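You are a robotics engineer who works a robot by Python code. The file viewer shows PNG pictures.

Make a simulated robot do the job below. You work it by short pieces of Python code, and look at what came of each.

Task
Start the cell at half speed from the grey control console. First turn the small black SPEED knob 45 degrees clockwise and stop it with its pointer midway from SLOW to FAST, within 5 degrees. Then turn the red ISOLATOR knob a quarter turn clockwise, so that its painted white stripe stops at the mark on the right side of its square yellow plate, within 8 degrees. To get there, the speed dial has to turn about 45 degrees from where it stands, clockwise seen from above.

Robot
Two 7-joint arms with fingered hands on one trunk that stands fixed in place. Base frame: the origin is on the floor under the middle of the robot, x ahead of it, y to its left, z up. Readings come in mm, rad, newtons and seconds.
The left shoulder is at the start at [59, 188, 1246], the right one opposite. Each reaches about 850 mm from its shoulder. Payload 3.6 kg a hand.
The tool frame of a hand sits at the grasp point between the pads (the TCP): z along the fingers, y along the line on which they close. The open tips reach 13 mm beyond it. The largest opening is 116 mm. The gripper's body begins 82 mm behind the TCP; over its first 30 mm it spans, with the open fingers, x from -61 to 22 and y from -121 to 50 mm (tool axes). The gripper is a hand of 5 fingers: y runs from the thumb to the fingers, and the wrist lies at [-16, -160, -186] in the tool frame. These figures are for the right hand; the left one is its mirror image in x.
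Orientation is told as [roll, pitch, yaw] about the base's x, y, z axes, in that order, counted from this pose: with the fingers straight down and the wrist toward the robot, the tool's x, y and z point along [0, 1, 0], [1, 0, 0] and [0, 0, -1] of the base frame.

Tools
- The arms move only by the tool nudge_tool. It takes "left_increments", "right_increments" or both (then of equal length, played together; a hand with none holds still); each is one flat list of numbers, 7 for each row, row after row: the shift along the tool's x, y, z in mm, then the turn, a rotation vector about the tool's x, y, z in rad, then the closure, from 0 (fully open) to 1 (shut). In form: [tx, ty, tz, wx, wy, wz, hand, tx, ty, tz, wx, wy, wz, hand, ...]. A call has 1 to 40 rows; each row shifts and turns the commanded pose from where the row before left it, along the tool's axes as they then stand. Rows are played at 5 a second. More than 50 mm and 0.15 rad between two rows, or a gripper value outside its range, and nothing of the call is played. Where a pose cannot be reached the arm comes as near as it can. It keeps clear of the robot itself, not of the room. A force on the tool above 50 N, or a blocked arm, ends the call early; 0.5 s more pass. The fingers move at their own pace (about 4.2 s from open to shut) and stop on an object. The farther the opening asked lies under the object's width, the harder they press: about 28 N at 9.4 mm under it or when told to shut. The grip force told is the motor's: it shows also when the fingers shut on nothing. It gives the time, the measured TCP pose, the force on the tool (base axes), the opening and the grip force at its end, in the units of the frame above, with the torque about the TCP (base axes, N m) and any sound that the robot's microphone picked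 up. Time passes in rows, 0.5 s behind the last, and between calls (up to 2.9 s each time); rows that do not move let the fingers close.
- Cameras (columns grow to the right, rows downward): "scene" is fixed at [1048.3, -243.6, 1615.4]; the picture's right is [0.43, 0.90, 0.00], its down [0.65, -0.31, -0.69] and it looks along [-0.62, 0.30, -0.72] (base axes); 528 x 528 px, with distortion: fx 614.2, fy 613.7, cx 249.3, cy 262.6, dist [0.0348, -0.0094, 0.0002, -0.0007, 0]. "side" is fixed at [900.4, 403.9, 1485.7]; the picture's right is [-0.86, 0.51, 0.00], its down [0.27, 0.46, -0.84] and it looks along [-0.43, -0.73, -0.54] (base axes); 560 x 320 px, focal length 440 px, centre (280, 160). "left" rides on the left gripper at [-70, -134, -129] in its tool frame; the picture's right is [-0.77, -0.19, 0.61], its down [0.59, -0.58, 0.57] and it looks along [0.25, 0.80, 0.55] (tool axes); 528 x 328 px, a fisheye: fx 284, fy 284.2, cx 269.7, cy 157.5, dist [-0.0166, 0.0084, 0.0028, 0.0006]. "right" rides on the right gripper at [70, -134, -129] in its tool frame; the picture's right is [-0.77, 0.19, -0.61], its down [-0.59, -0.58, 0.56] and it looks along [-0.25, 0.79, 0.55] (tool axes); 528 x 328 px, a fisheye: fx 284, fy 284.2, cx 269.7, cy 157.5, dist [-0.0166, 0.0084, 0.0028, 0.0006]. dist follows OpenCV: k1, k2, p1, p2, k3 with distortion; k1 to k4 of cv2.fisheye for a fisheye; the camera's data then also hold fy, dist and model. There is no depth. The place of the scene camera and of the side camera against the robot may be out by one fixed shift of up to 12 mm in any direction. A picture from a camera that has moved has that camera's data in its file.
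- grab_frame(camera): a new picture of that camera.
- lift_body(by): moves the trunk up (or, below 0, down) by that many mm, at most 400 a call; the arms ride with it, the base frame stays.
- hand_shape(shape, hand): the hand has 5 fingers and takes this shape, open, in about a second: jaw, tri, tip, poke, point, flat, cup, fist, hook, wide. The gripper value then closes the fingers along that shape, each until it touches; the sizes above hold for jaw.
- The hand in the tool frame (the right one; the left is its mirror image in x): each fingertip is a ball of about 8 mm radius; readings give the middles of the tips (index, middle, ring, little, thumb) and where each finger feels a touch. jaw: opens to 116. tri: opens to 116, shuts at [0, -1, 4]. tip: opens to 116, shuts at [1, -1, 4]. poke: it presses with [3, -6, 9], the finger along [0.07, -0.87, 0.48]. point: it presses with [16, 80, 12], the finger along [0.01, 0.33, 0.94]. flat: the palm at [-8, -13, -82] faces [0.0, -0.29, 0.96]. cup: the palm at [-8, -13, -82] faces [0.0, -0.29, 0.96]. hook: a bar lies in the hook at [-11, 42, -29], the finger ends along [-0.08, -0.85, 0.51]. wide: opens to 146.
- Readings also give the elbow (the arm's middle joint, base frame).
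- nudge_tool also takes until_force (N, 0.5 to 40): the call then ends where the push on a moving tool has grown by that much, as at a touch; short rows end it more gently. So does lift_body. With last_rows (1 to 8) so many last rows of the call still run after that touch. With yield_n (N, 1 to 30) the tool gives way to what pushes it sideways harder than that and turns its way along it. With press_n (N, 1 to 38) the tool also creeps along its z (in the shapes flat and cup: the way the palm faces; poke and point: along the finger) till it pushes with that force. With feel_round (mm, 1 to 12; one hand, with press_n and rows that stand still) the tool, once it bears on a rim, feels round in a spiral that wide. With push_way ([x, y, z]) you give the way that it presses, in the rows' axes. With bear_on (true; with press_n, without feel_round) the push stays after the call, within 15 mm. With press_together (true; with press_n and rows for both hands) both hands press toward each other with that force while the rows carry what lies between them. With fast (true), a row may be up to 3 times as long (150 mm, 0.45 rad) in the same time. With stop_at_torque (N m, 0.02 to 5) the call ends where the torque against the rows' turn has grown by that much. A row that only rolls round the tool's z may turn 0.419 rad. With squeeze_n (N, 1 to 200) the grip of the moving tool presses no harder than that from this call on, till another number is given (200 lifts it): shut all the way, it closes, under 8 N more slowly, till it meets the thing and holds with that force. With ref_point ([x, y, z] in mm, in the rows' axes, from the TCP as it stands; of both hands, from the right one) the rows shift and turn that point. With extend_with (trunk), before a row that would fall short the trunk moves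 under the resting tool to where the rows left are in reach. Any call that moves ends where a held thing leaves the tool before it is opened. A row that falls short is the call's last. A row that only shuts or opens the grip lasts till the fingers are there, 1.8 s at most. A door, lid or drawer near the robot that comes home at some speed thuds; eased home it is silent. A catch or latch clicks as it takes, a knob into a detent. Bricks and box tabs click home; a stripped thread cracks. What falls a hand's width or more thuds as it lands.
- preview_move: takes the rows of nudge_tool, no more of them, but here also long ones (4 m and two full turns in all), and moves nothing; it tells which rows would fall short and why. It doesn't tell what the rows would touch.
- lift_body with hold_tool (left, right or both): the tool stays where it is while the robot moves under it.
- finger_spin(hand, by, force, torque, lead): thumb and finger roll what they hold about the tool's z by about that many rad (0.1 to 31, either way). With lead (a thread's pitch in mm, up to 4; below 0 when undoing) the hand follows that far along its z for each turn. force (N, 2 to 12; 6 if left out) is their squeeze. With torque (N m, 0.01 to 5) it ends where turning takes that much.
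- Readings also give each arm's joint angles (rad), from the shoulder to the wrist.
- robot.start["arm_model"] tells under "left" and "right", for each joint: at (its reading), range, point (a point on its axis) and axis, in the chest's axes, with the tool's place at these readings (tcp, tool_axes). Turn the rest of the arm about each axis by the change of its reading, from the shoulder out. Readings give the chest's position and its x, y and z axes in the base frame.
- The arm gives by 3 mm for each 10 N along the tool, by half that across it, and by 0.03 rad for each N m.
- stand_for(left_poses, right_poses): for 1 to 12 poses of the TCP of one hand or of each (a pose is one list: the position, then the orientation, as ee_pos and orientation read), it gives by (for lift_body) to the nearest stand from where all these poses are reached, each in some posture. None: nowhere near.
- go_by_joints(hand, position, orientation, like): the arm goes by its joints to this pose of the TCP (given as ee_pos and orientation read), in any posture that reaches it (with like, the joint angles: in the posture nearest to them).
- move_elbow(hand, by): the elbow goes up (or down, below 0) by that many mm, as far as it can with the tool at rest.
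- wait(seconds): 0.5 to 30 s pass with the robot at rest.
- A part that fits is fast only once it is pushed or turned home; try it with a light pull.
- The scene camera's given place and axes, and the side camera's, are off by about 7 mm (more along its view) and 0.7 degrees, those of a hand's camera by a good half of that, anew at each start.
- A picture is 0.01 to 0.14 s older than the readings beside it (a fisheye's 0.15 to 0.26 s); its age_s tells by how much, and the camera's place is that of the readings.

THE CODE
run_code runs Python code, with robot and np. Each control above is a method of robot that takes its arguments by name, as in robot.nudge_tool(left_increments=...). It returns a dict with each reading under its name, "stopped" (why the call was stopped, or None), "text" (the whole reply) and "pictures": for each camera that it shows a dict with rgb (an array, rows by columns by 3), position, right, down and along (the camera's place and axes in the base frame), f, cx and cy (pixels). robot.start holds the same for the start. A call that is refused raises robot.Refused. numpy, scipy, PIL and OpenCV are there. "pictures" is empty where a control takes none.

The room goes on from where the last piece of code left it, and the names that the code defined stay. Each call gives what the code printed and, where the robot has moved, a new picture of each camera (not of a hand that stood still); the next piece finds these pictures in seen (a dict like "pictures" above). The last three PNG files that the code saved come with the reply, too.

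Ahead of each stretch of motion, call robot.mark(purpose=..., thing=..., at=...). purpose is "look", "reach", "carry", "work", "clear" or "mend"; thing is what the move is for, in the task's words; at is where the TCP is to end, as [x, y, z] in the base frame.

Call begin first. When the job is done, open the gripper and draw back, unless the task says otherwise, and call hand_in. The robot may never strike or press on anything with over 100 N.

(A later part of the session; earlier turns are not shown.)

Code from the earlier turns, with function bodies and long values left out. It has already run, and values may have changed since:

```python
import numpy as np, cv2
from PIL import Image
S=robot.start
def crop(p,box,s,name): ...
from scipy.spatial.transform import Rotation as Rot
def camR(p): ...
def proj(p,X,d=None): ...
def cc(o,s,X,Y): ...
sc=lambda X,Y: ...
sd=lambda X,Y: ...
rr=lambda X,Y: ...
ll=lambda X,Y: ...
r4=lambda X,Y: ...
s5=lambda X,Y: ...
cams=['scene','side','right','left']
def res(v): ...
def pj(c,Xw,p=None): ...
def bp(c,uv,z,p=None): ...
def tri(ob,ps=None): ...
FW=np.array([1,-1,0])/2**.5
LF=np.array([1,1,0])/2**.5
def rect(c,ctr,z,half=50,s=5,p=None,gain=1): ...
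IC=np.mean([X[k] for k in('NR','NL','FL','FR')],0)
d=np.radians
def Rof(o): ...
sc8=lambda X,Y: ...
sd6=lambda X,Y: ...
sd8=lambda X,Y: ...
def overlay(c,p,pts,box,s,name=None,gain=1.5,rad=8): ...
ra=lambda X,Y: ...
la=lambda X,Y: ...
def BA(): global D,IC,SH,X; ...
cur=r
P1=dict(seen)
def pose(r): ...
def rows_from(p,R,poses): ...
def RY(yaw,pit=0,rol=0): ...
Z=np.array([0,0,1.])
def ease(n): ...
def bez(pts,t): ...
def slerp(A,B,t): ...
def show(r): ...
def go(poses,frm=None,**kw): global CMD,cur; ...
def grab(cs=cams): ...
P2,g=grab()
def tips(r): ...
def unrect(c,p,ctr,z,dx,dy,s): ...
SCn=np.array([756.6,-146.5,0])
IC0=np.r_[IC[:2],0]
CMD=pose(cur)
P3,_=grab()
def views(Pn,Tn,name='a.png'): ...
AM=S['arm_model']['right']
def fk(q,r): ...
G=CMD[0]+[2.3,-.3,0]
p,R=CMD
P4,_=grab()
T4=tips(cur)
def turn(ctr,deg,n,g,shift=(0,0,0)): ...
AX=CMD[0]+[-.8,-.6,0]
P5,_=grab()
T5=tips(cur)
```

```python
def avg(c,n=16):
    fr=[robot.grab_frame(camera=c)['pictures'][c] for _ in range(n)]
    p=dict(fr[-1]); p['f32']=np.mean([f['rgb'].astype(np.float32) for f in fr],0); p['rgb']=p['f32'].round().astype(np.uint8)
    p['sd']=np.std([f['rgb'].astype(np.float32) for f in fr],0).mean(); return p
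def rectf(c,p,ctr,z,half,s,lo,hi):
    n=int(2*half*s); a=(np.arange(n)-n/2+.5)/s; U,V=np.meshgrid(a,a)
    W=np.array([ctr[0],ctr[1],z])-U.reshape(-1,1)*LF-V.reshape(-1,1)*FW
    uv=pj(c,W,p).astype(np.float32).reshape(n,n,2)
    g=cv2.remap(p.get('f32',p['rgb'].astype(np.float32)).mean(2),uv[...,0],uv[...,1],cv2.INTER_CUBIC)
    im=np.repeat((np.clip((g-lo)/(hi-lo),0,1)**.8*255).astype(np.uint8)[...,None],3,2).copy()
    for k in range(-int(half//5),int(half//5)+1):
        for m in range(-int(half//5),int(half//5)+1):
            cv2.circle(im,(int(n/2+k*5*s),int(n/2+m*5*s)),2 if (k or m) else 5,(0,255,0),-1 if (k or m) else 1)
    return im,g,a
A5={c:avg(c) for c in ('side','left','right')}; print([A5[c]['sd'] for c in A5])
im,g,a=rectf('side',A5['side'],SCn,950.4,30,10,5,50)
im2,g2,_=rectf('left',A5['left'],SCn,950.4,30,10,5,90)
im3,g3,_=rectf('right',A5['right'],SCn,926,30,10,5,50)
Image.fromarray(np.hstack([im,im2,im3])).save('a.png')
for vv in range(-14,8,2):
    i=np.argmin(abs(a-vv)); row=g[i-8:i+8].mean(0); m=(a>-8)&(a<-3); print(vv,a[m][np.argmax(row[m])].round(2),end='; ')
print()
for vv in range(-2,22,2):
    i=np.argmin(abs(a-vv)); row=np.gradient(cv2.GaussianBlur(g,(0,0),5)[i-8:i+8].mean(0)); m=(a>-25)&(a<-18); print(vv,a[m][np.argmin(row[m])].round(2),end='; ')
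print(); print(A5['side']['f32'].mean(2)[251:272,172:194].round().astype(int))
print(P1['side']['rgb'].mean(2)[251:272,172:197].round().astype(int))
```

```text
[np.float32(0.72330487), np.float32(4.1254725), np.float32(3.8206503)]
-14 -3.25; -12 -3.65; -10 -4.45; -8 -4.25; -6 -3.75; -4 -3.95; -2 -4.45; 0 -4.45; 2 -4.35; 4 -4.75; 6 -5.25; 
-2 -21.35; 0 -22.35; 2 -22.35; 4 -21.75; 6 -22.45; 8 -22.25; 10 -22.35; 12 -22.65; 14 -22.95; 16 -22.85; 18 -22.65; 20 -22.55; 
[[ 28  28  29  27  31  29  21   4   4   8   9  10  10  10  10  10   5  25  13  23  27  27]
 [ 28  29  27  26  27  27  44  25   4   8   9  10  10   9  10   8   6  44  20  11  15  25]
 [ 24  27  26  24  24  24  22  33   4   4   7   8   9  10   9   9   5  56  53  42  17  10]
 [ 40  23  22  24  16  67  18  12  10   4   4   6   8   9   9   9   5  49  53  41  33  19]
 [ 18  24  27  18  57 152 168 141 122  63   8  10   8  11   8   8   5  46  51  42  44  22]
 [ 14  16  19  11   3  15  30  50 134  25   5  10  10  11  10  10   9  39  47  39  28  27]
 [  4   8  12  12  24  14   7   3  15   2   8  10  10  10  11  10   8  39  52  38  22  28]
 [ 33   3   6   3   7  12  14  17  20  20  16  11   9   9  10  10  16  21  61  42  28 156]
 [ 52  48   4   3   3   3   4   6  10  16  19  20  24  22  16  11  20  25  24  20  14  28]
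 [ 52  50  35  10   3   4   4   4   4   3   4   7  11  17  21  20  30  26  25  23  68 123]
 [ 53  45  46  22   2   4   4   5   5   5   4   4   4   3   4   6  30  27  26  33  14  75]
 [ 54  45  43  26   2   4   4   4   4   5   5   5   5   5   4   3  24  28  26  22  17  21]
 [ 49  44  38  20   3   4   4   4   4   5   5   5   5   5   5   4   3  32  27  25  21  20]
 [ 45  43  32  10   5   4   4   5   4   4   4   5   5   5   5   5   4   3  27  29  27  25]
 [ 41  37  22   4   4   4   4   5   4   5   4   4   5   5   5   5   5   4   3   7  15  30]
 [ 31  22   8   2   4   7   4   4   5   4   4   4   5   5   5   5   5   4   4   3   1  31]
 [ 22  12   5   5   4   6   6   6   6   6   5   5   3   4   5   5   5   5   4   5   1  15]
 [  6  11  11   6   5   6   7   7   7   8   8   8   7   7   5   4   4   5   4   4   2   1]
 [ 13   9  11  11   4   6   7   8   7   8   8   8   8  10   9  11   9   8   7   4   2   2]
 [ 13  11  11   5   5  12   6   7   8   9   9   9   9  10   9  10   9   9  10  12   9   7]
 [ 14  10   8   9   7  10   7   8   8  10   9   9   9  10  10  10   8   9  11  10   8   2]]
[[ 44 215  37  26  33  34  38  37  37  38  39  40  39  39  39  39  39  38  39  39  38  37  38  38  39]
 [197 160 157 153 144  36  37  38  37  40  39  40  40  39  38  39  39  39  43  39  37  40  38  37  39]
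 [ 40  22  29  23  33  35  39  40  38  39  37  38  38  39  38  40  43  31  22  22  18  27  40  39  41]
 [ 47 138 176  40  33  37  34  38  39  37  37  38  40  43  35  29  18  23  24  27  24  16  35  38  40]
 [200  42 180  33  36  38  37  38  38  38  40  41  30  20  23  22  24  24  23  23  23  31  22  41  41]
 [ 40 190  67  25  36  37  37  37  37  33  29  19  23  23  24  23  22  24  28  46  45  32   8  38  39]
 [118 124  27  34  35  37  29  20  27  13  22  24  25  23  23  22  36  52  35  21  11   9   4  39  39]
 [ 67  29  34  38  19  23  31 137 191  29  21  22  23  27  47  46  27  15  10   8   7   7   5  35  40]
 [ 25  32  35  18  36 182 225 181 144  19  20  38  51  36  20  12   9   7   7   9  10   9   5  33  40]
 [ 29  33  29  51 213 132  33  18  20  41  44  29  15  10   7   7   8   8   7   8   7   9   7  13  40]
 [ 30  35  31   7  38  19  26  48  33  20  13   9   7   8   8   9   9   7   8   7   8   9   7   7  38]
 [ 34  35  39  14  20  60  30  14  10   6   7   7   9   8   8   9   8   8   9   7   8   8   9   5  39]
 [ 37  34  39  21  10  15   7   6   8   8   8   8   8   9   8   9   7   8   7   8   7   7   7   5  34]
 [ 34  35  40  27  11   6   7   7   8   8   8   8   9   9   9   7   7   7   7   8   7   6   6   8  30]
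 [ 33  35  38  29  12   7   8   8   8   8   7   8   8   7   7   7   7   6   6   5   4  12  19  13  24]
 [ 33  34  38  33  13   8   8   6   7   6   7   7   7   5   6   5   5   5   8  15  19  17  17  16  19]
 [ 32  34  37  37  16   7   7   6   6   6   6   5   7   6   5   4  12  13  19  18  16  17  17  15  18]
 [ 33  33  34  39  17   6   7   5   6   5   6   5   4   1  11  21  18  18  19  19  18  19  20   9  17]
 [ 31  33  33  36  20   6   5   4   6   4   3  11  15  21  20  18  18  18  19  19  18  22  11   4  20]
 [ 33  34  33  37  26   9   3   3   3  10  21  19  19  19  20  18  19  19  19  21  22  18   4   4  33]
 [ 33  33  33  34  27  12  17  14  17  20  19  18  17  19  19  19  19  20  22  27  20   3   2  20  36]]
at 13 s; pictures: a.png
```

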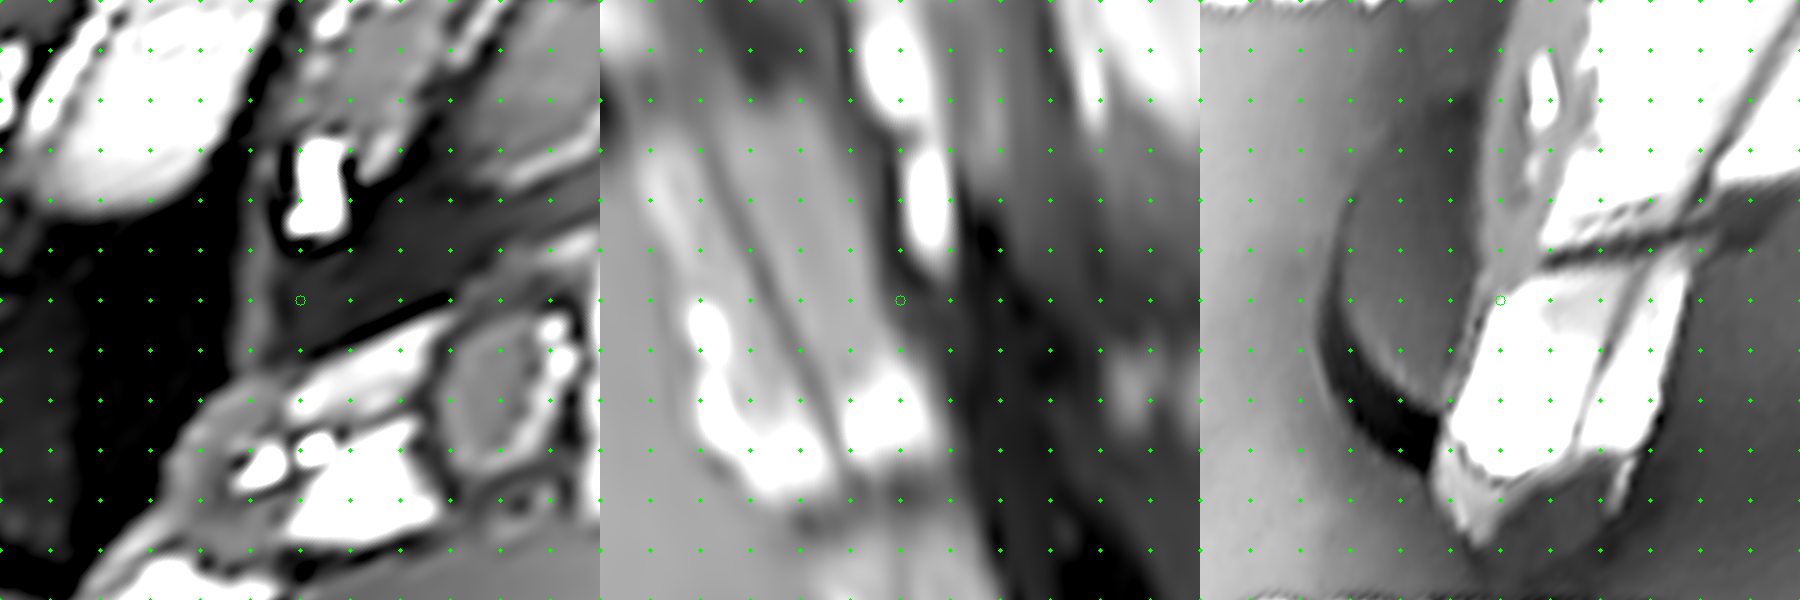

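```python
def dirv(a): return FW*np.cos(d(a))-LF*np.sin(d(a))   # a: degrees clockwise from midway
for a_ in (0,3,6,9):
    e=pj('side',[SCn+Z*948+dirv(a_)*15+dirv(a_-90)*5,SCn+Z*948-dirv(a_)*15+dirv(a_-90)*5]); b=pj('side',[SCn+Z*926+dirv(a_)*15+dirv(a_-90)*5,SCn+Z*926-dirv(a_)*15+dirv(a_-90)*5])
    print(a_,(e[1,1]-e[0,1])/(e[1,0]-e[0,0]),(b[1,1]-b[0,1])/(b[1,0]-b[0,0]))
def cen(p,box,bg,gam=2.2):
    g=p.get('f32',p['rgb']).mean(2)[box[1]:box[3],box[0]:box[2]]; w=np.clip(g**gam-bg**gam,0,None)
    yy,xx=np.mgrid[box[1]:box[3],box[0]:box[2]]; return np.array([(w*xx).sum(),(w*yy).sum()])/w.sum()
def loc(x): return np.array([-(x-SCn)@LF,(x-SCn)@FW])
for gam in (1,2.2):
    print('side start',loc(bp('side',cen(P1['side'],(175,257,182,261),35,gam),950.4)),'grip',loc(bp('side',cen(P4['side'],(176,257,182,261),20,gam),950.4)),'now',loc(bp('side',cen(A5['side'],(176,254,183,258),20,gam),950.4)))
print('iso stripe',bp('side',cen(P1['side'],(235,264,245,270),90),950.4)-IC0)
ims=[rectf('left',q,SCn,919.5,70,5,10,150)[0] for q in (P1['left'],P3['left'],A5['left'])]
Image.fromarray(np.hstack(ims)).save('a.png')
print(P1['left']['position'],P3['left']['position'],A5['left']['position'])
```

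```text
0 0.18631456663839124 0.1909357946664129
3 0.23177138678279333 0.237448375018347
6 0.2797860729613523 0.2865589916296524
9 0.3308710836354462 0.3387882873384127
side start [-6.682  8.129] grip [-6.261  8.257] now [ 1.839 11.248]
side start [-6.726  8.209] grip [-6.024  8.036] now [ 1.838 11.326]
iso stripe [ 11.901 -13.675 950.4  ]
[ 357.2   78.4 1228. ] [ 358.5   77.6 1226.5] [ 358.9   77.5 1226.3]
at 13 s; pictures: none, as the robot has not moved
```

```python
robot.mark(purpose="work",thing="small black SPEED knob",at=[758.5,-147.0,944.5])
go(turn(AX,-4,3,.82),stop_at_torque=0.6)
A6={c:avg(c,10) for c in ('side','left')}
for gam in (1,2.2): print('now',loc(bp('side',cen(A6['side'],(176,254,183,258),20,gam),950.4)))
print(A6['side']['f32'].mean(2)[251:272,172:194].round().astype(int))
Image.fromarray(np.vstack([np.hstack([rectf('side',q['side'],SCn,950.4,30,8,5,50)[0],rectf('left',q['left'],SCn,950.4,30,8,5,140)[0],rectf('left',q['left'],SCn,919.5,60,4,5,140)[0]]) for q in (P1,A5,A6)])).save('d.png')
```

```text
stopped: None
time: 13.6
right_ee_pos: [760.4, -148.3, 944.4]
right_orientation: [0.001, -0.097, -0.717]
right_force: [5.2, -2.8, 1.8]
right_moment: [-0.02, -0.02, -0.02]
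right_grip_width: 32.2
right_grip_force: 0.0
right_shape: jaw
right_fingertips: [[8.6, 17.8, 5.2], [-9.5, 18.4, 4.5], [-26.9, 19.2, -1.8], [-43.7, 21.6, -16.0], [-1.0, -27.0, 5.5]]
right_touch: [-, [-8.8, 13.8, 3.7], -, -, [0.3, -18.4, -7.5]]
right_joint angles: [1.51, 0.517, -0.796, 1.161, 0.264, -1.735, 1.318]
right_elbow: [407.5, -231.0, 1040.7]
right joints allow a turn about the tool's z of: [0.349, -1.745]
trunk travel left (down, up): [-266.0, 496.0]
chest position: [58.4, -0.1, 1074.1]
chest axes: [[0.9808, 0.0001, -0.1949], [0.0, 1.0, 0.0003], [0.1949, -0.0002, 0.9808]]
aim [ 759.097 -147.172  944.   ] [  0.  -5. -41.] got [  0.057  -5.558 -41.081]
now [ 1.223 11.494]
now [ 1.223 11.647]
[[ 24  25  25  39  30   8   3   5   7   8   9  10  10  10  10  11   7  22  40  12  13  25]
 [ 24  25  23  23  25  26  19   6   7   8   9  10  10  10  10  11   8  43  40  32  18  11]
 [ 24  23  24  24  24  18  32   4   6   6   7   7  10   9   9   9   6  25  35  31  40  31]
 [ 23  24  23  22  12  16  10   3   5   7   9   6   9  10  10   9   6  34  31  35  58  27]
 [ 22  21  20  19  81 154 127  78  52   4   9  11   8  13   8   9   7  23  33  35  36  28]
 [ 19  18  19  11  10  27  44 120 123  27   8  11  12  10  10  10   7   5  33  33  32  23]
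 [ 10  14  14  12  13   6   2  10  11   4   8  10  12  10  10  11   9  10  45  32  46  22]
 [  2   4   8   9  15  16  17  18  20  19  15  11  10   8   9   9   8  27  38 107  23  20]
 [ 44  28   2   3   3   5   7  10  15  20  23  21  24  24  20  14  12  24  22  25  22  19]
 [ 52  54  32   3   3   5   5   4   4   6   7   9  13  17  20  24  23  28  26  26  21  25]
 [ 50  52  43  29   3   5   5   5   6   6   6   6   6   5   5   7  14  29  26  24  18  14]
 [ 52  45  41  37   2   4   5   6   6   6   6   6   7   7   7   6   4  25  27  26  23  20]
 [ 53  46  40  34   2   4   5   5   6   6   6   6   6   7   7   6   5   4  26  28  28  25]
 [ 48  44  39  26   3   4   5   6   5   5   6   6   6   6   6   6   6   5   3   8  23  24]
 [ 44  42  32  14   6   4   5   5   5   5   5   6   6   5   5   6   6   6   4   4   1  17]
 [ 40  31  31   6   4   4   5   5   4   4   5   5   6   5   6   6   6   6   5   5   2   1]
 [ 29  28  14   1   3   5   3   6  10   6   8   5   5   6   4   6   6   5   5   5   4   1]
 [ 19   5   5   8   6   6   7   7   8   8   8   7   8   8   5   7   4   4   4   5   4   1]
 [ 10  11   9   9   7   7   7   7   8   8   8   8   8   9   9   9  11   8   9   5   3   5]
 [ 12  10   8   4   8   7   7   8   8  10   9  10   9  10   9  11  10   9  10  11  12   9]
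 [ 14  10   7   7   7   8   6   7   8  10  10   9   9  10  10  10   9   9  10  13   8   3]]
at 14 s; pictures: scene, right, side, d.png
```

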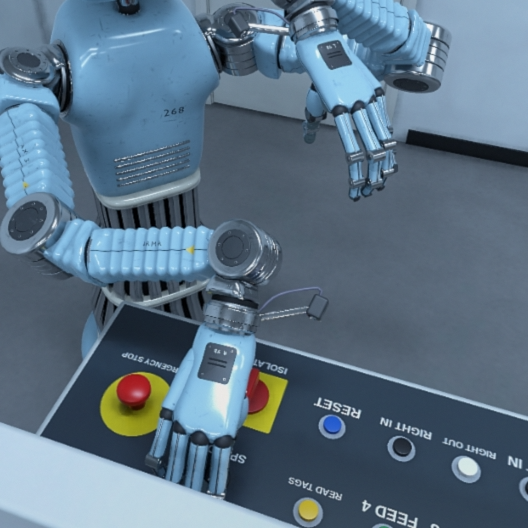

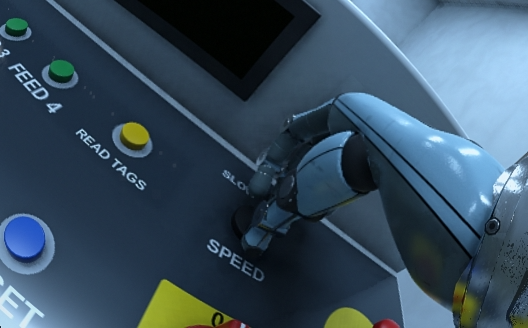

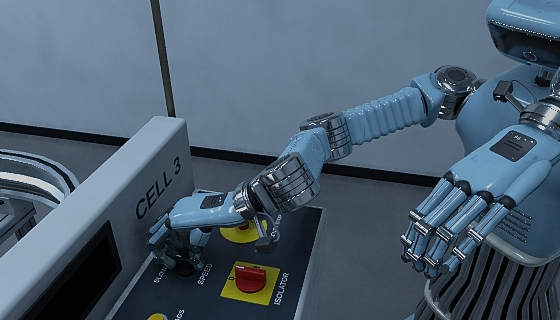

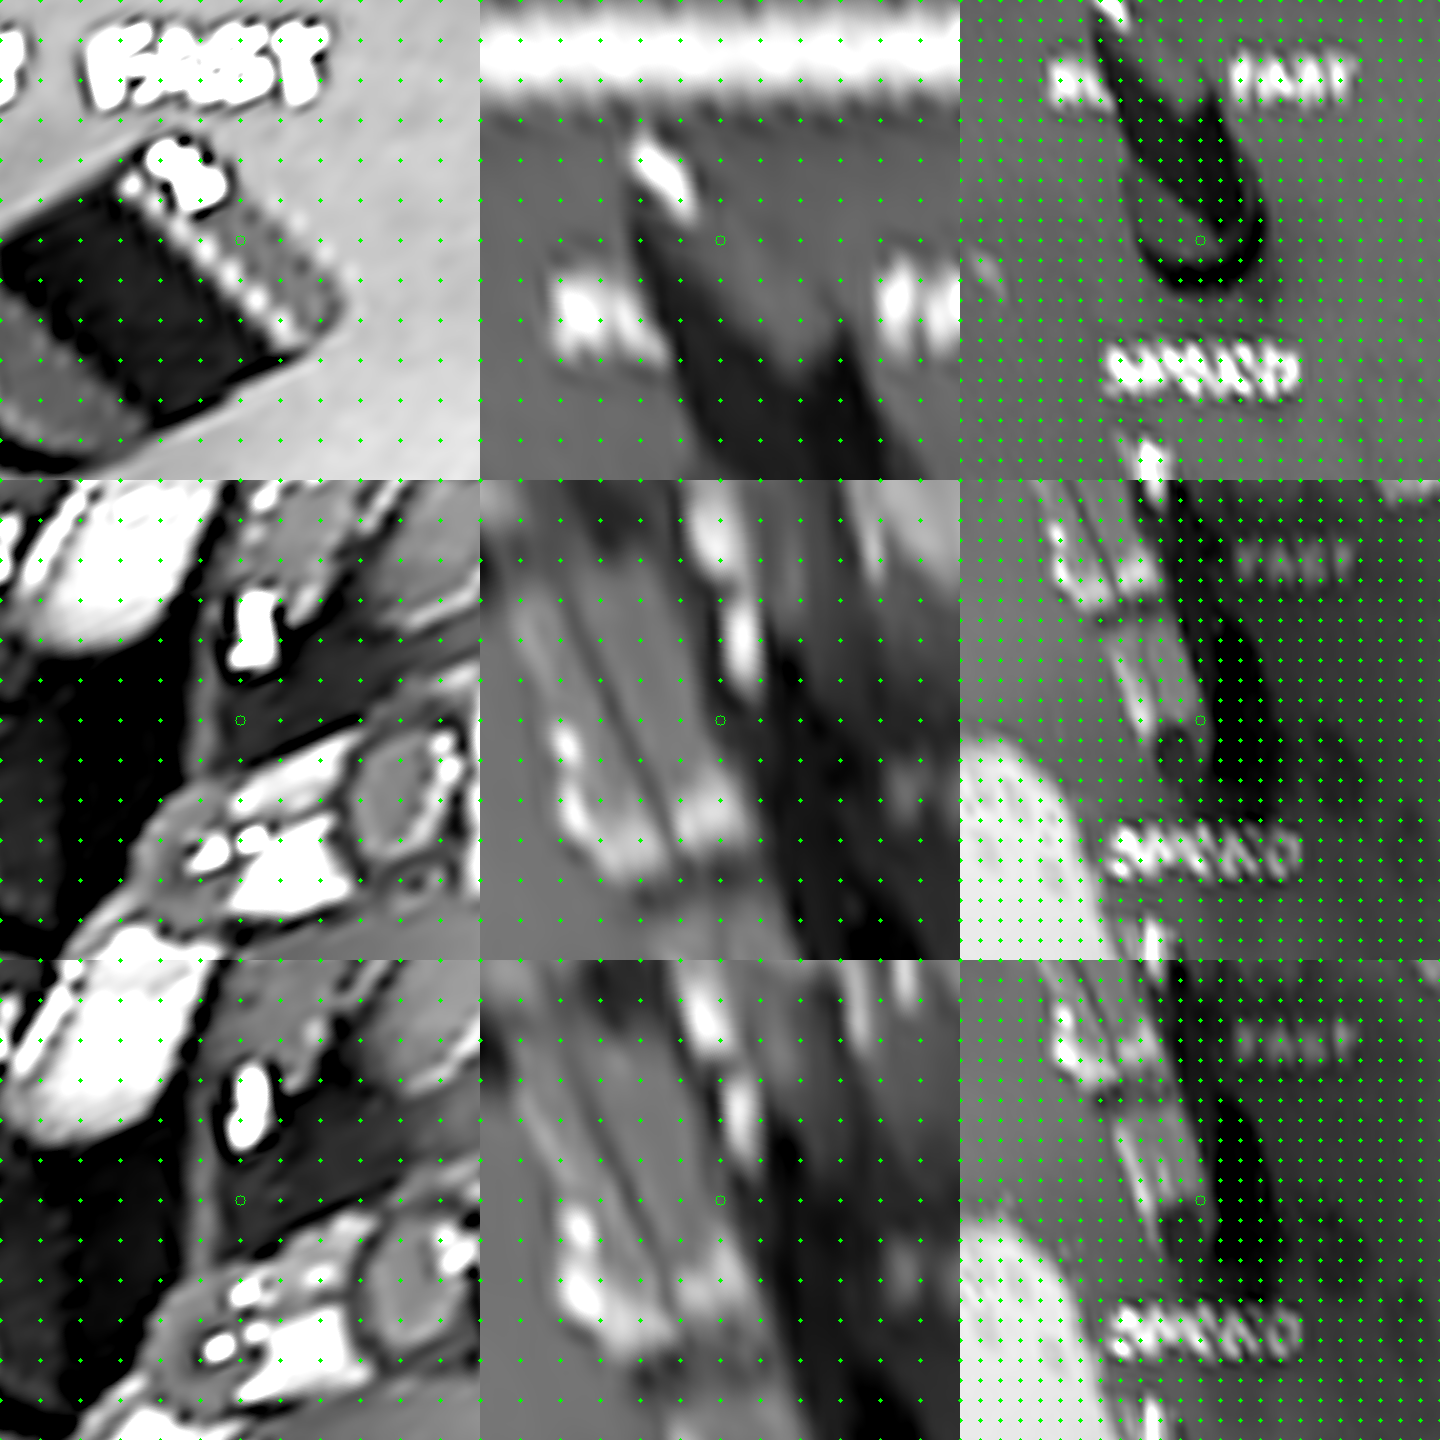

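```python
p,R=CMD
robot.mark(purpose="clear",thing="small black SPEED knob",at=[758.5,-147.0,944.5])
go([(p,R,.55)])
A7={c:avg(c,10) for c in ('side','left')}
for gam in (1,2.2): print('now',loc(bp('side',cen(A7['side'],(176,254,183,258),20,gam),950.4)))
print(A7['side']['f32'].mean(2)[251:272,172:198].round().astype(int)); print(tips(cur)-SCn)
Image.fromarray(np.vstack([np.hstack([rectf('side',q['side'],SCn,950.4,30,10,5,50)[0],rectf('left',q['left'],SCn,950.4,30,10,5,140)[0]]) for q in (A6,A7)])).save('d.png')
```

```text
stopped: None
time: 16.2
right_ee_pos: [759.8, -148.0, 946.4]
right_orientation: [-0.003, -0.086, -0.717]
right_force: [0.6, 0.7, -0.2]
right_mean force: [0.89, -0.51, -0.15]
right_moment: [0.03, 0.03, -0.02]
right_grip_width: 51.0
right_grip_force: 0.0
right_shape: jaw
right_fingertips: [[8.5, 33.9, 3.4], [-10.1, 32.2, 4.1], [-27.0, 33.9, -1.3], [-43.9, 36.7, -15.9], [-0.5, -34.1, 4.6]]
right_joint angles: [1.513, 0.517, -0.791, 1.15, 0.272, -1.735, 1.307]
right_elbow: [407.9, -231.0, 1041.1]
right joints allow a turn about the tool's z of: [0.349, -1.745]
trunk travel left (down, up): [-267.0, 495.0]
chest position: [58.0, 0.2, 1074.2]
chest axes: [[0.9809, 0.0, -0.1944], [0.0, 1.0, -0.0001], [0.1944, 0.0001, 0.9809]]
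aim [ 759.097 -147.172  944.   ] [  0.  -5. -41.] got [ -0.172  -4.927 -41.081]
now [ 0.731 11.48 ]
now [ 0.685 11.182]
[[  6  63   7   7  11  12  14  13  16  15  16  17  17  16  16  16  16  13  10  28  14  14  17  29  31  33]
 [ 36  42  44  42  44  12  12  14  15  17  16  17  17  17  16  16  16  15  11  39  29  30  18  11  10  11]
 [ 15   5   6   6   8   9  11  14  14  13  14  15  16  16  14  15  15  14  11  37  34  40  35  21  38  54]
 [  8  35  47   6   8  16   5   5  10   7  19  15  16  17  15  15  15  14  11  39  29  43  48  26  58  62]
 [ 51   6  47  12 104 152  89  49  63   4   9  12   9  16  17  16  18  15  12  26  26  40  34  20  36  62]
 [  6  51  13   3  66  72 132 146 175  35   8  12  12  10  10  11  11  12   8  12  25  39  32  19  35  63]
 [ 28  28   5  13   8   3  11  13  21   3   8  12  12  11  12  10  12  12   9   8  16  38  56  23  67  62]
 [ 14   7   9  22  30  18  20  21  19  18  15  12  10   9  10  10  11  11   8  65  35  20  23  21  21  23]
 [  5   7   8   9   8  10  11  15  19  20  23  23  26  27  23  19  15  10  11  94  24  25  26  27  23  24]
 [  6   6   7  14   7   8   7   6   6   6   7   9  12  14  19  21  22  27  22  27  24  26  23  19  19  85]
 [  7   6   7  12   8   8   8   7   7   7   7   5   5   5   4   5   6   9  10  23  27  27  24  22  18  20]
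 [ 10  10   8  13   7   7   8   7   7   6   6   6   6   6   6   5   5   5   3  16  29  27  26  21  22  19]
 [ 12  11  13  14   7   8   7   7   7   6   7   6   6   6   6   6   6   6   5   4  14  30  27  27  25  24]
 [ 12  12  14  15   7   7   7   7   7   6   6   6   5   5   5   5   6   6   6   6   3   8  27  24  26  23]
 [ 11  13  13  16   8   6   7   7   6   5   5   5   5   5   5   5   5   5   6   6   4   2   1   1  16  44]
 [ 14  14  15  16  15   6   6   6   6   6   6   5   5   5   5   5   5   5   5   5   4   3   3   2   2  28]
 [ 15  16  18  16   7   7   8   8   8   5   5   4   4   4   5   5   5   5   5   5   5   4   2   4   6   4]
 [ 19  19  19  19   8   5   7   7   8   9   8  10   8   6   5   6   4   3   4   4   5   3   3   3   7   6]
 [ 19  18  18  20   9   5   7   8   8   8   9   9   8   9   9  10  10  10  10   9   7   6   7   2   9   9]
 [ 21  19  19  20  14   7   7   8   9  10   9  10  10  11  11  10   9   9   9  13  11   8   3   2  11  11]
 [ 20  19  19  20  16   7   7   8   9   9  10  10   9  10  10  11   9   9  10  11   8   3   2   7  12  11]]
[[ 34.459 -17.488 945.899]
 [ 21.    -30.433 945.111]
 [ 10.83  -43.965 950.688]
 [  0.907 -57.677 965.525]
 [-22.449  20.178 938.89 ]]
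at 16 s; pictures: scene, right, side, d.png
```

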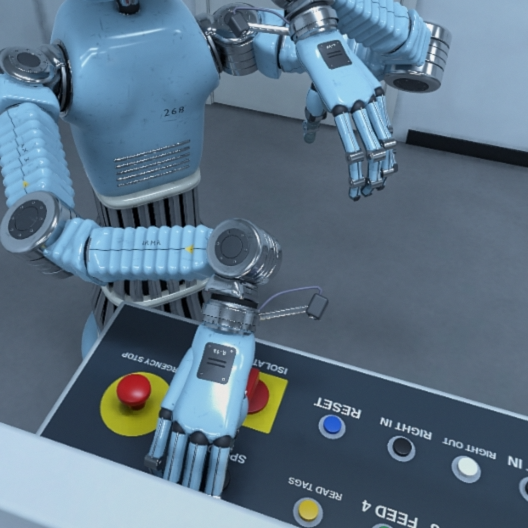

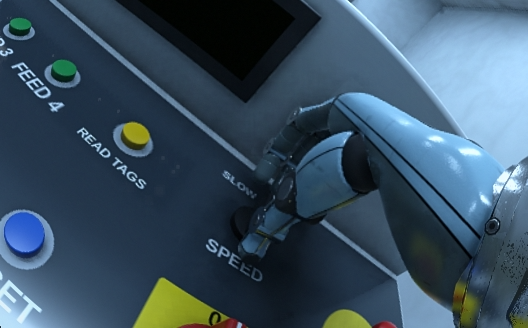

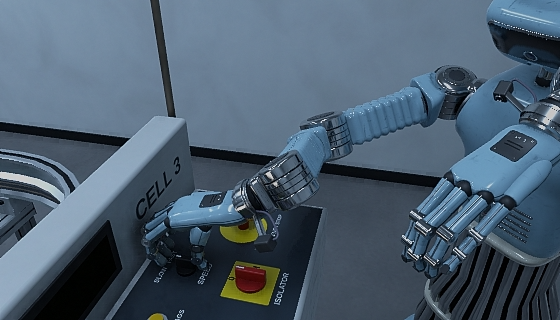

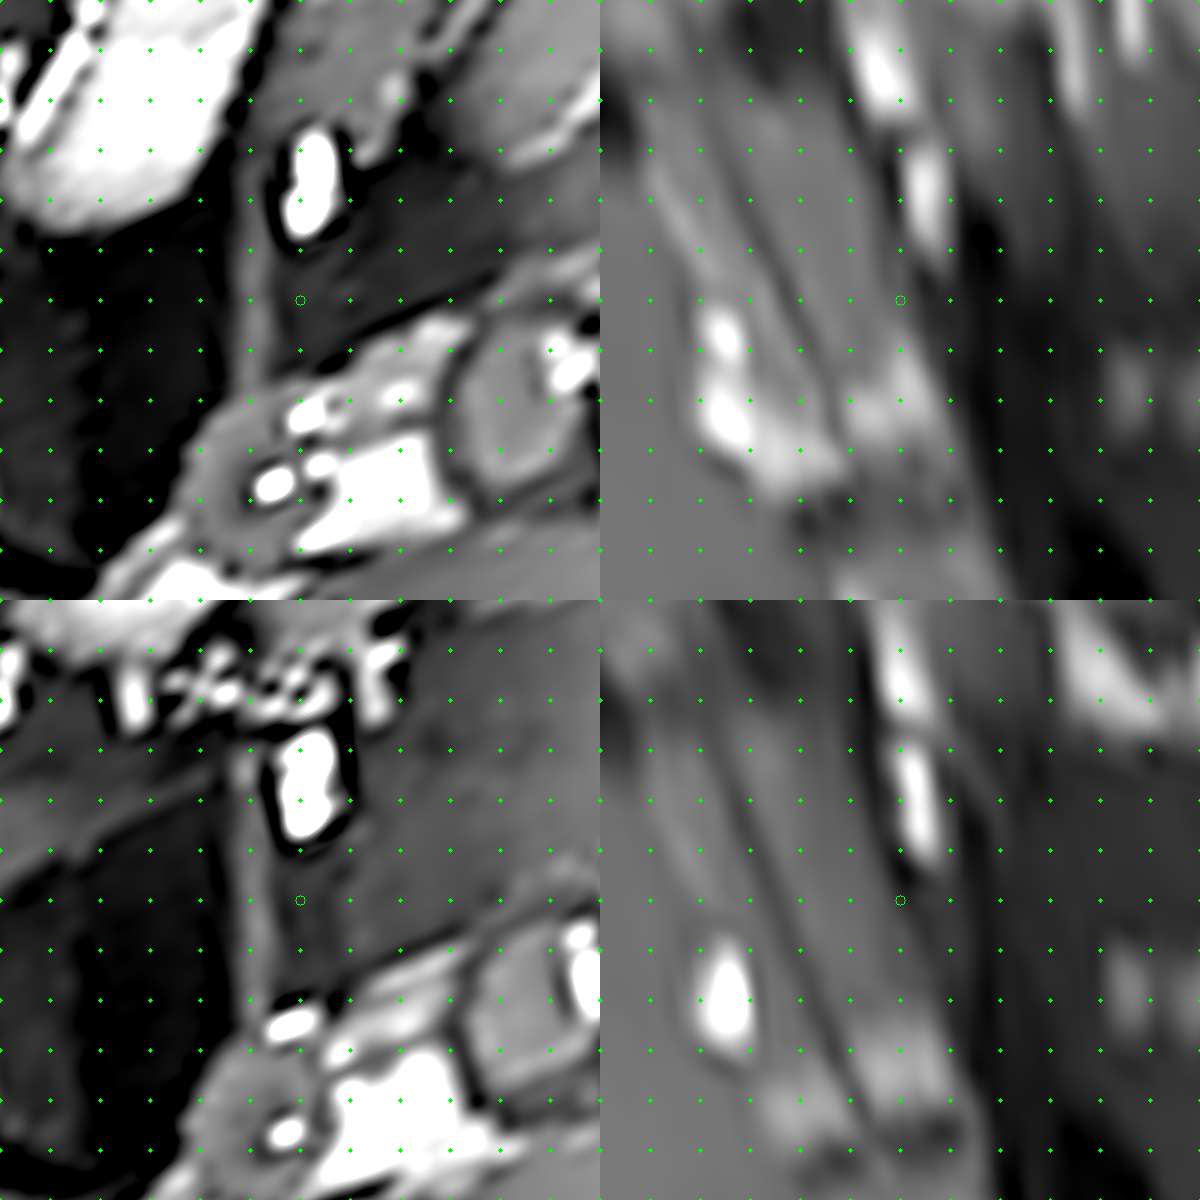

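```python
p,R=CMD
GI=IC0-6*FW+0.5*LF+Z*943
H=GI+Z*32
n=20; poses=[]
for t in ease(n):
    u=np.clip((t-.16)/.84,0,1); u=.5*u+.5*u*u*(3-2*u)
    poses.append((bez([p,p+Z*45,p+Z*60-FW*10,H+Z*25,H],t),slerp(R,RY(45),u),.55))
ft=np.array(cur['right_fingertips'])
for q,Q,g in poses[:10]:
    t_=q+ft@Q.T; print(loc(t_[4]),t_[4,2].round(1),loc(t_[1]),t_[1,2].round(1))
rw=np.array(rows_from(p,R,poses)).reshape(-1,7); print(np.linalg.norm(rw[:,:3],axis=1).max(),np.linalg.norm(rw[:,3:6],axis=1).max())
pv=robot.preview_move(right_increments=rows_from(p,R,poses))['text']; print(pv)
if pv.startswith('every row') and np.linalg.norm(rw[:,3:6],axis=1).max()<.149:
    robot.mark(purpose="reach",thing="red ISOLATOR knob",at=[float(x) for x in H]); go(poses)
```

```text
[  1.55  -31.215] 937.7 [ 6.522 35.298] 944.0
[  1.55  -31.267] 941.3 [ 6.522 35.246] 947.6
[  1.551 -31.512] 946.7 [ 6.524 35.001] 953.0
[  1.557 -32.243] 953.3 [ 6.529 34.27 ] 959.5
[  1.572 -33.913] 960.3 [ 6.544 32.6  ] 966.6
[  3.613 -36.883] 967.4 [ 4.6   29.823] 973.6
[  6.736 -41.593] 974.0 [ 1.574 24.946] 979.9
[ 10.72  -48.239] 979.7 [-2.382 17.236] 985.1
[ 15.275 -56.728] 984.2 [-7.053  6.243] 989.1
[ 19.972 -66.685] 987.2 [-12.068  -8.007] 991.5
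15.22578791603732 0.16589098079291778
every row is in reach
right fingertips at the last pose, as now bent (base frame): [[686.0, -30.0, 972.0], [699.0, -44.0, 972.0], [712.0, -56.0, 977.0], [726.0, -66.0, 992.0], [645.0, -85.0, 971.0]]
at 16 s; pictures: scene, side
```

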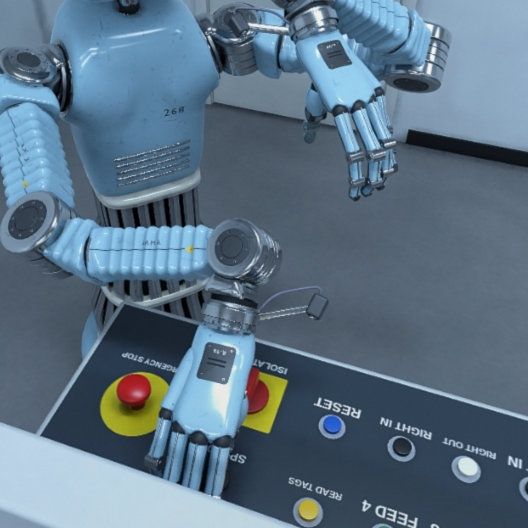

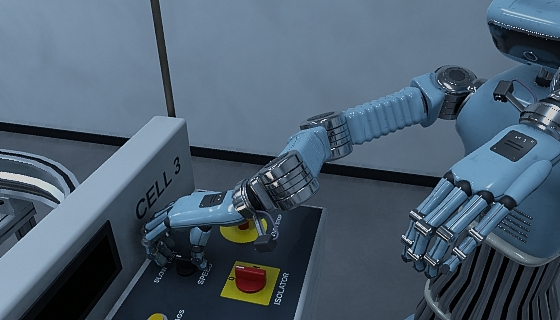

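```python
poses=[]
for t in ease(20):
    u=np.clip((t-.16)/.84,0,1); u=.85*u+.15*u*u*(3-2*u)
    poses.append((bez([p,p+Z*45,p+Z*60-FW*10,H+Z*25,H],t),slerp(R,RY(45),u),.55 if t<.5 else .65))
rw=np.array(rows_from(p,R,poses)).reshape(-1,7); print(np.linalg.norm(rw[:,3:6],axis=1).max())
robot.mark(purpose="reach",thing="red ISOLATOR knob",at=[float(x) for x in H]); go(poses)
A8={c:avg(c,6) for c in cams}
Image.fromarray(np.vstack([np.hstack([rectf(c,q[c],SCn,950.4,25,10,5,hi)[0] for c,hi in (('scene',110),('side',60),('right',110))]) for q in (P1,A8)])).save('a.png')
Image.fromarray(np.hstack([rect('right',IC,z,50,6,p=A8['right'],gain=1.3) for z in (950.4,920.7)])).save('b.png')
```

```text
0.14339312411878452
stopped: None
time: 20.5
right_ee_pos: [667.5, -61.1, 976.1]
right_orientation: [0.0, -0.003, 0.792]
right_force: [0.8, 0.0, 0.7]
right_moment: [0.05, 0.0, 0.01]
right_grip_width: 40.4
right_grip_force: 0.1
right_shape: jaw
right_fingertips: [[9.1, 27.5, 4.3], [-10.6, 28.3, 5.0], [-26.9, 29.6, -0.8], [-44.0, 31.9, -15.6], [0.5, -29.1, 4.3]]
right_joint angles: [1.293, 0.824, -0.483, 1.529, 1.276, -1.276, -0.019]
right_elbow: [367.7, -342.2, 1019.3]
right joints allow a turn about the tool's z of: [2.094, -0.698]
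trunk travel left (down, up): [-267.0, 495.0]
chest position: [58.9, 0.1, 1073.3]
chest axes: [[0.9807, 0.0, -0.1953], [0.0, 1.0, 0.0], [0.1953, 0.0, 0.9807]]
aim [670.833 -61.256 975.   ] [ 0.  0. 45.] got [ 0.    -0.172 45.378]
at 20 s; pictures: scene, right, side, a.png, b.png
```

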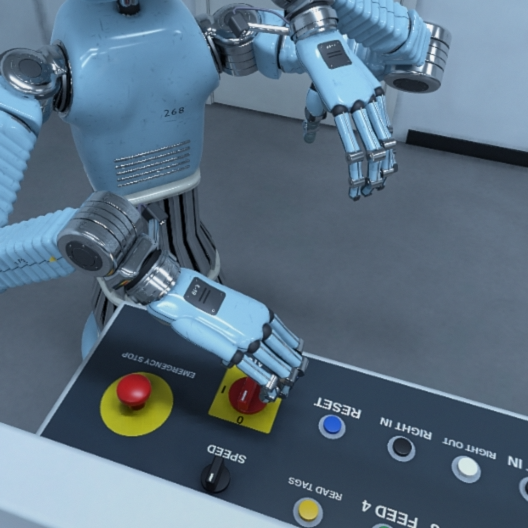

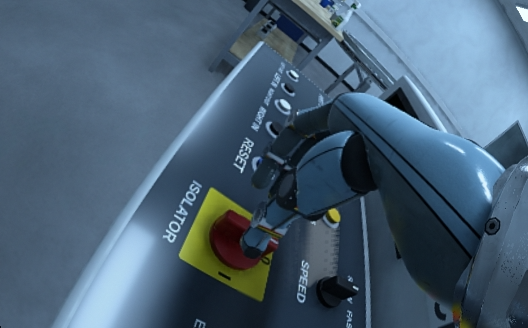

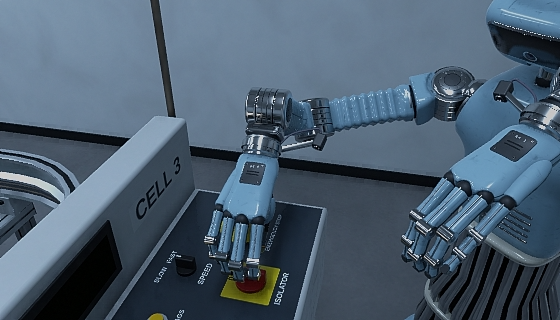

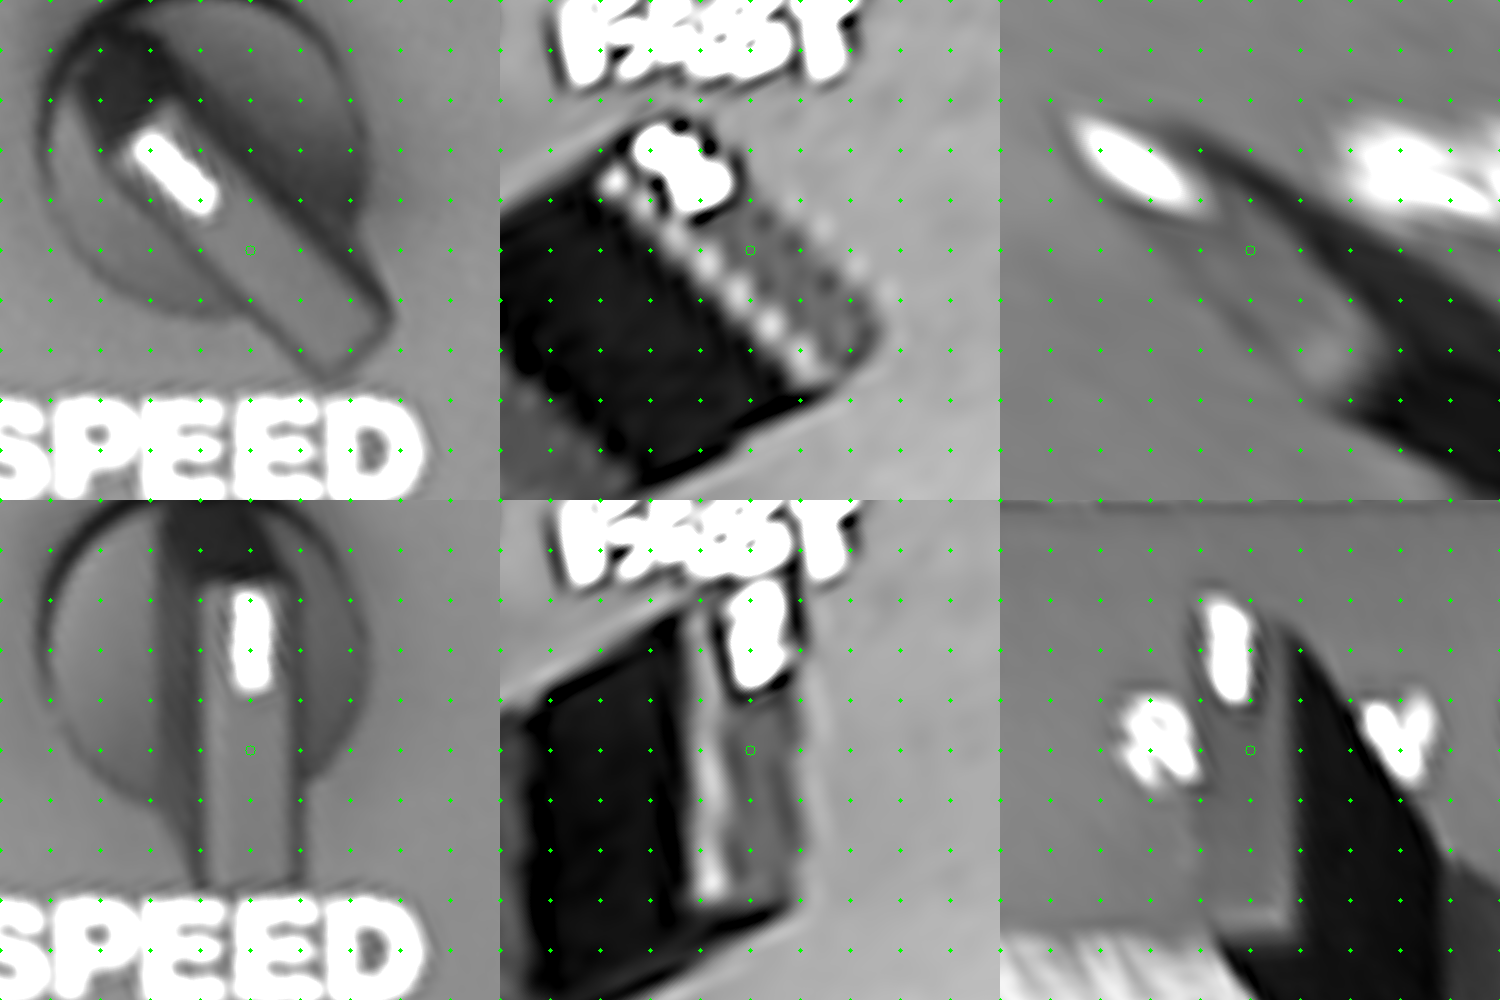

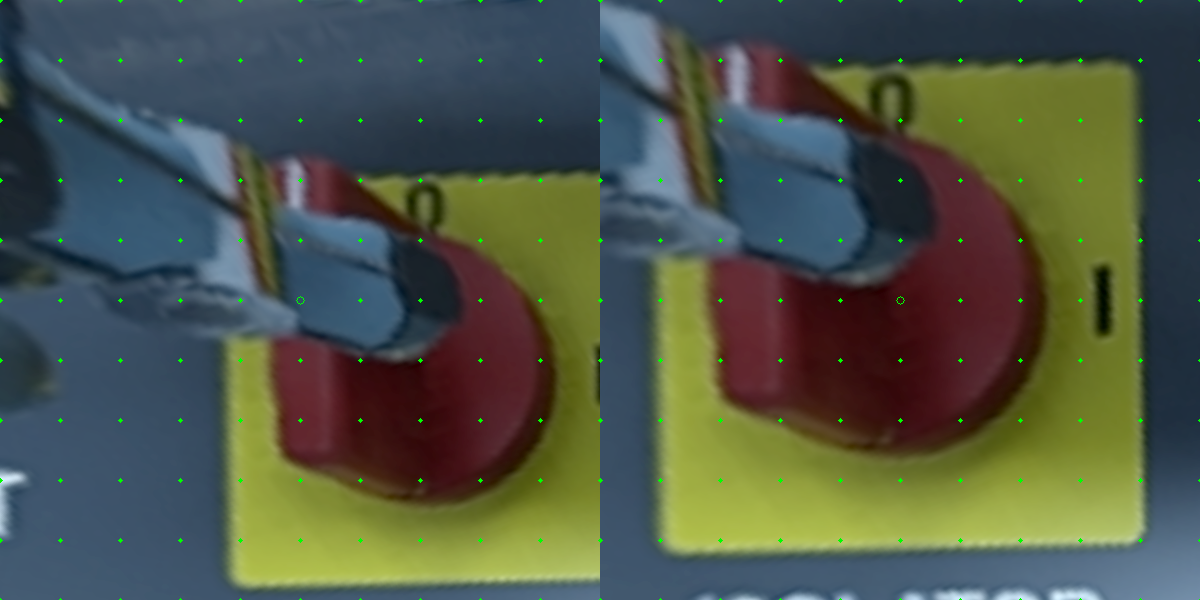

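```python
p,R=CMD
OFF=np.array([2.2,0,-.7])
G=IC0-6*FW+1.8*LF+Z*943+OFF
robot.mark(purpose="reach",thing="red ISOLATOR knob",at=[float(x) for x in G-OFF])
poses=[(bez([p,G+Z*18,G],t),R,.65+.09*t) for t in ease(6)]+[(G,R,1.0),(G,R,1.0),(G,R,1.0)]
go(poses,squeeze_n=28)
P9,_=grab(); T9=tips(cur); print([(round(-(t-IC0)@LF,1),round((t-IC0)@FW,1),round(t[2],1)) for t in T9])
def iviews(Pn,Tn,name='a.png'):
    a=overlay('right',Pn['right'],Tn,(185,150,305,280),5,gain=1.5); b=overlay('side',Pn['side'],Tn,(215,245,285,310),10,gain=1.5); c=overlay('scene',Pn['scene'],Tn,(220,360,280,425),10,gain=1.3)
    Image.fromarray(np.hstack([a,b,c])).save(name)
iviews(P9,T9)
```

```text
stopped: None
time: 23.8
right_ee_pos: [670.3, -61.3, 943.4]
right_orientation: [-0.002, -0.003, 0.792]
right_force: [-1.6, 0.9, 0.4]
right_mean force: [-1.25, -0.43, -0.09]
right_moment: [-0.02, -0.03, 0.06]
right_grip_width: 3.4
right_grip_force: 28.4
right_shape: jaw
right_fingertips: [[9.2, 8.4, 3.9], [-9.1, 10.7, 4.1], [-27.1, 10.1, 0.2], [-43.8, 7.0, -16.3], [0.5, -13.1, 4.1]]
right_touch: [[9.2, 4.3, 4.0], [-9.2, 5.1, 5.2], [-27.4, 5.4, 0.3], -, [-0.6, -7.3, 3.5]]
right_joint angles: [1.232, 0.808, -0.497, 1.538, 1.243, -1.225, -0.035]
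right_elbow: [360.5, -344.4, 1001.7]
right joints allow a turn about the tool's z of: [2.094, -0.698]
trunk travel left (down, up): [-267.0, 495.0]
chest position: [58.7, 0.1, 1073.3]
chest axes: [[0.9808, -0.0002, -0.1952], [0.0002, 1.0, 0.0], [0.1952, 0.0, 0.9808]]
aim [673.952 -60.336 942.3  ] [ 0.  0. 45.] got [-0.115 -0.172 45.378]
[(np.float64(-8.4), np.float64(-15.6), np.float64(939.5)), (np.float64(-10.9), np.float64(2.7), np.float64(939.4)), (np.float64(-10.4), np.float64(20.7), np.float64(943.3)), (np.float64(-7.3), np.float64(37.4), np.float64(959.8)), (np.float64(13.0), np.float64(-6.8), np.float64(939.3))]
at 24 s; pictures: scene, right, side, a.png
```

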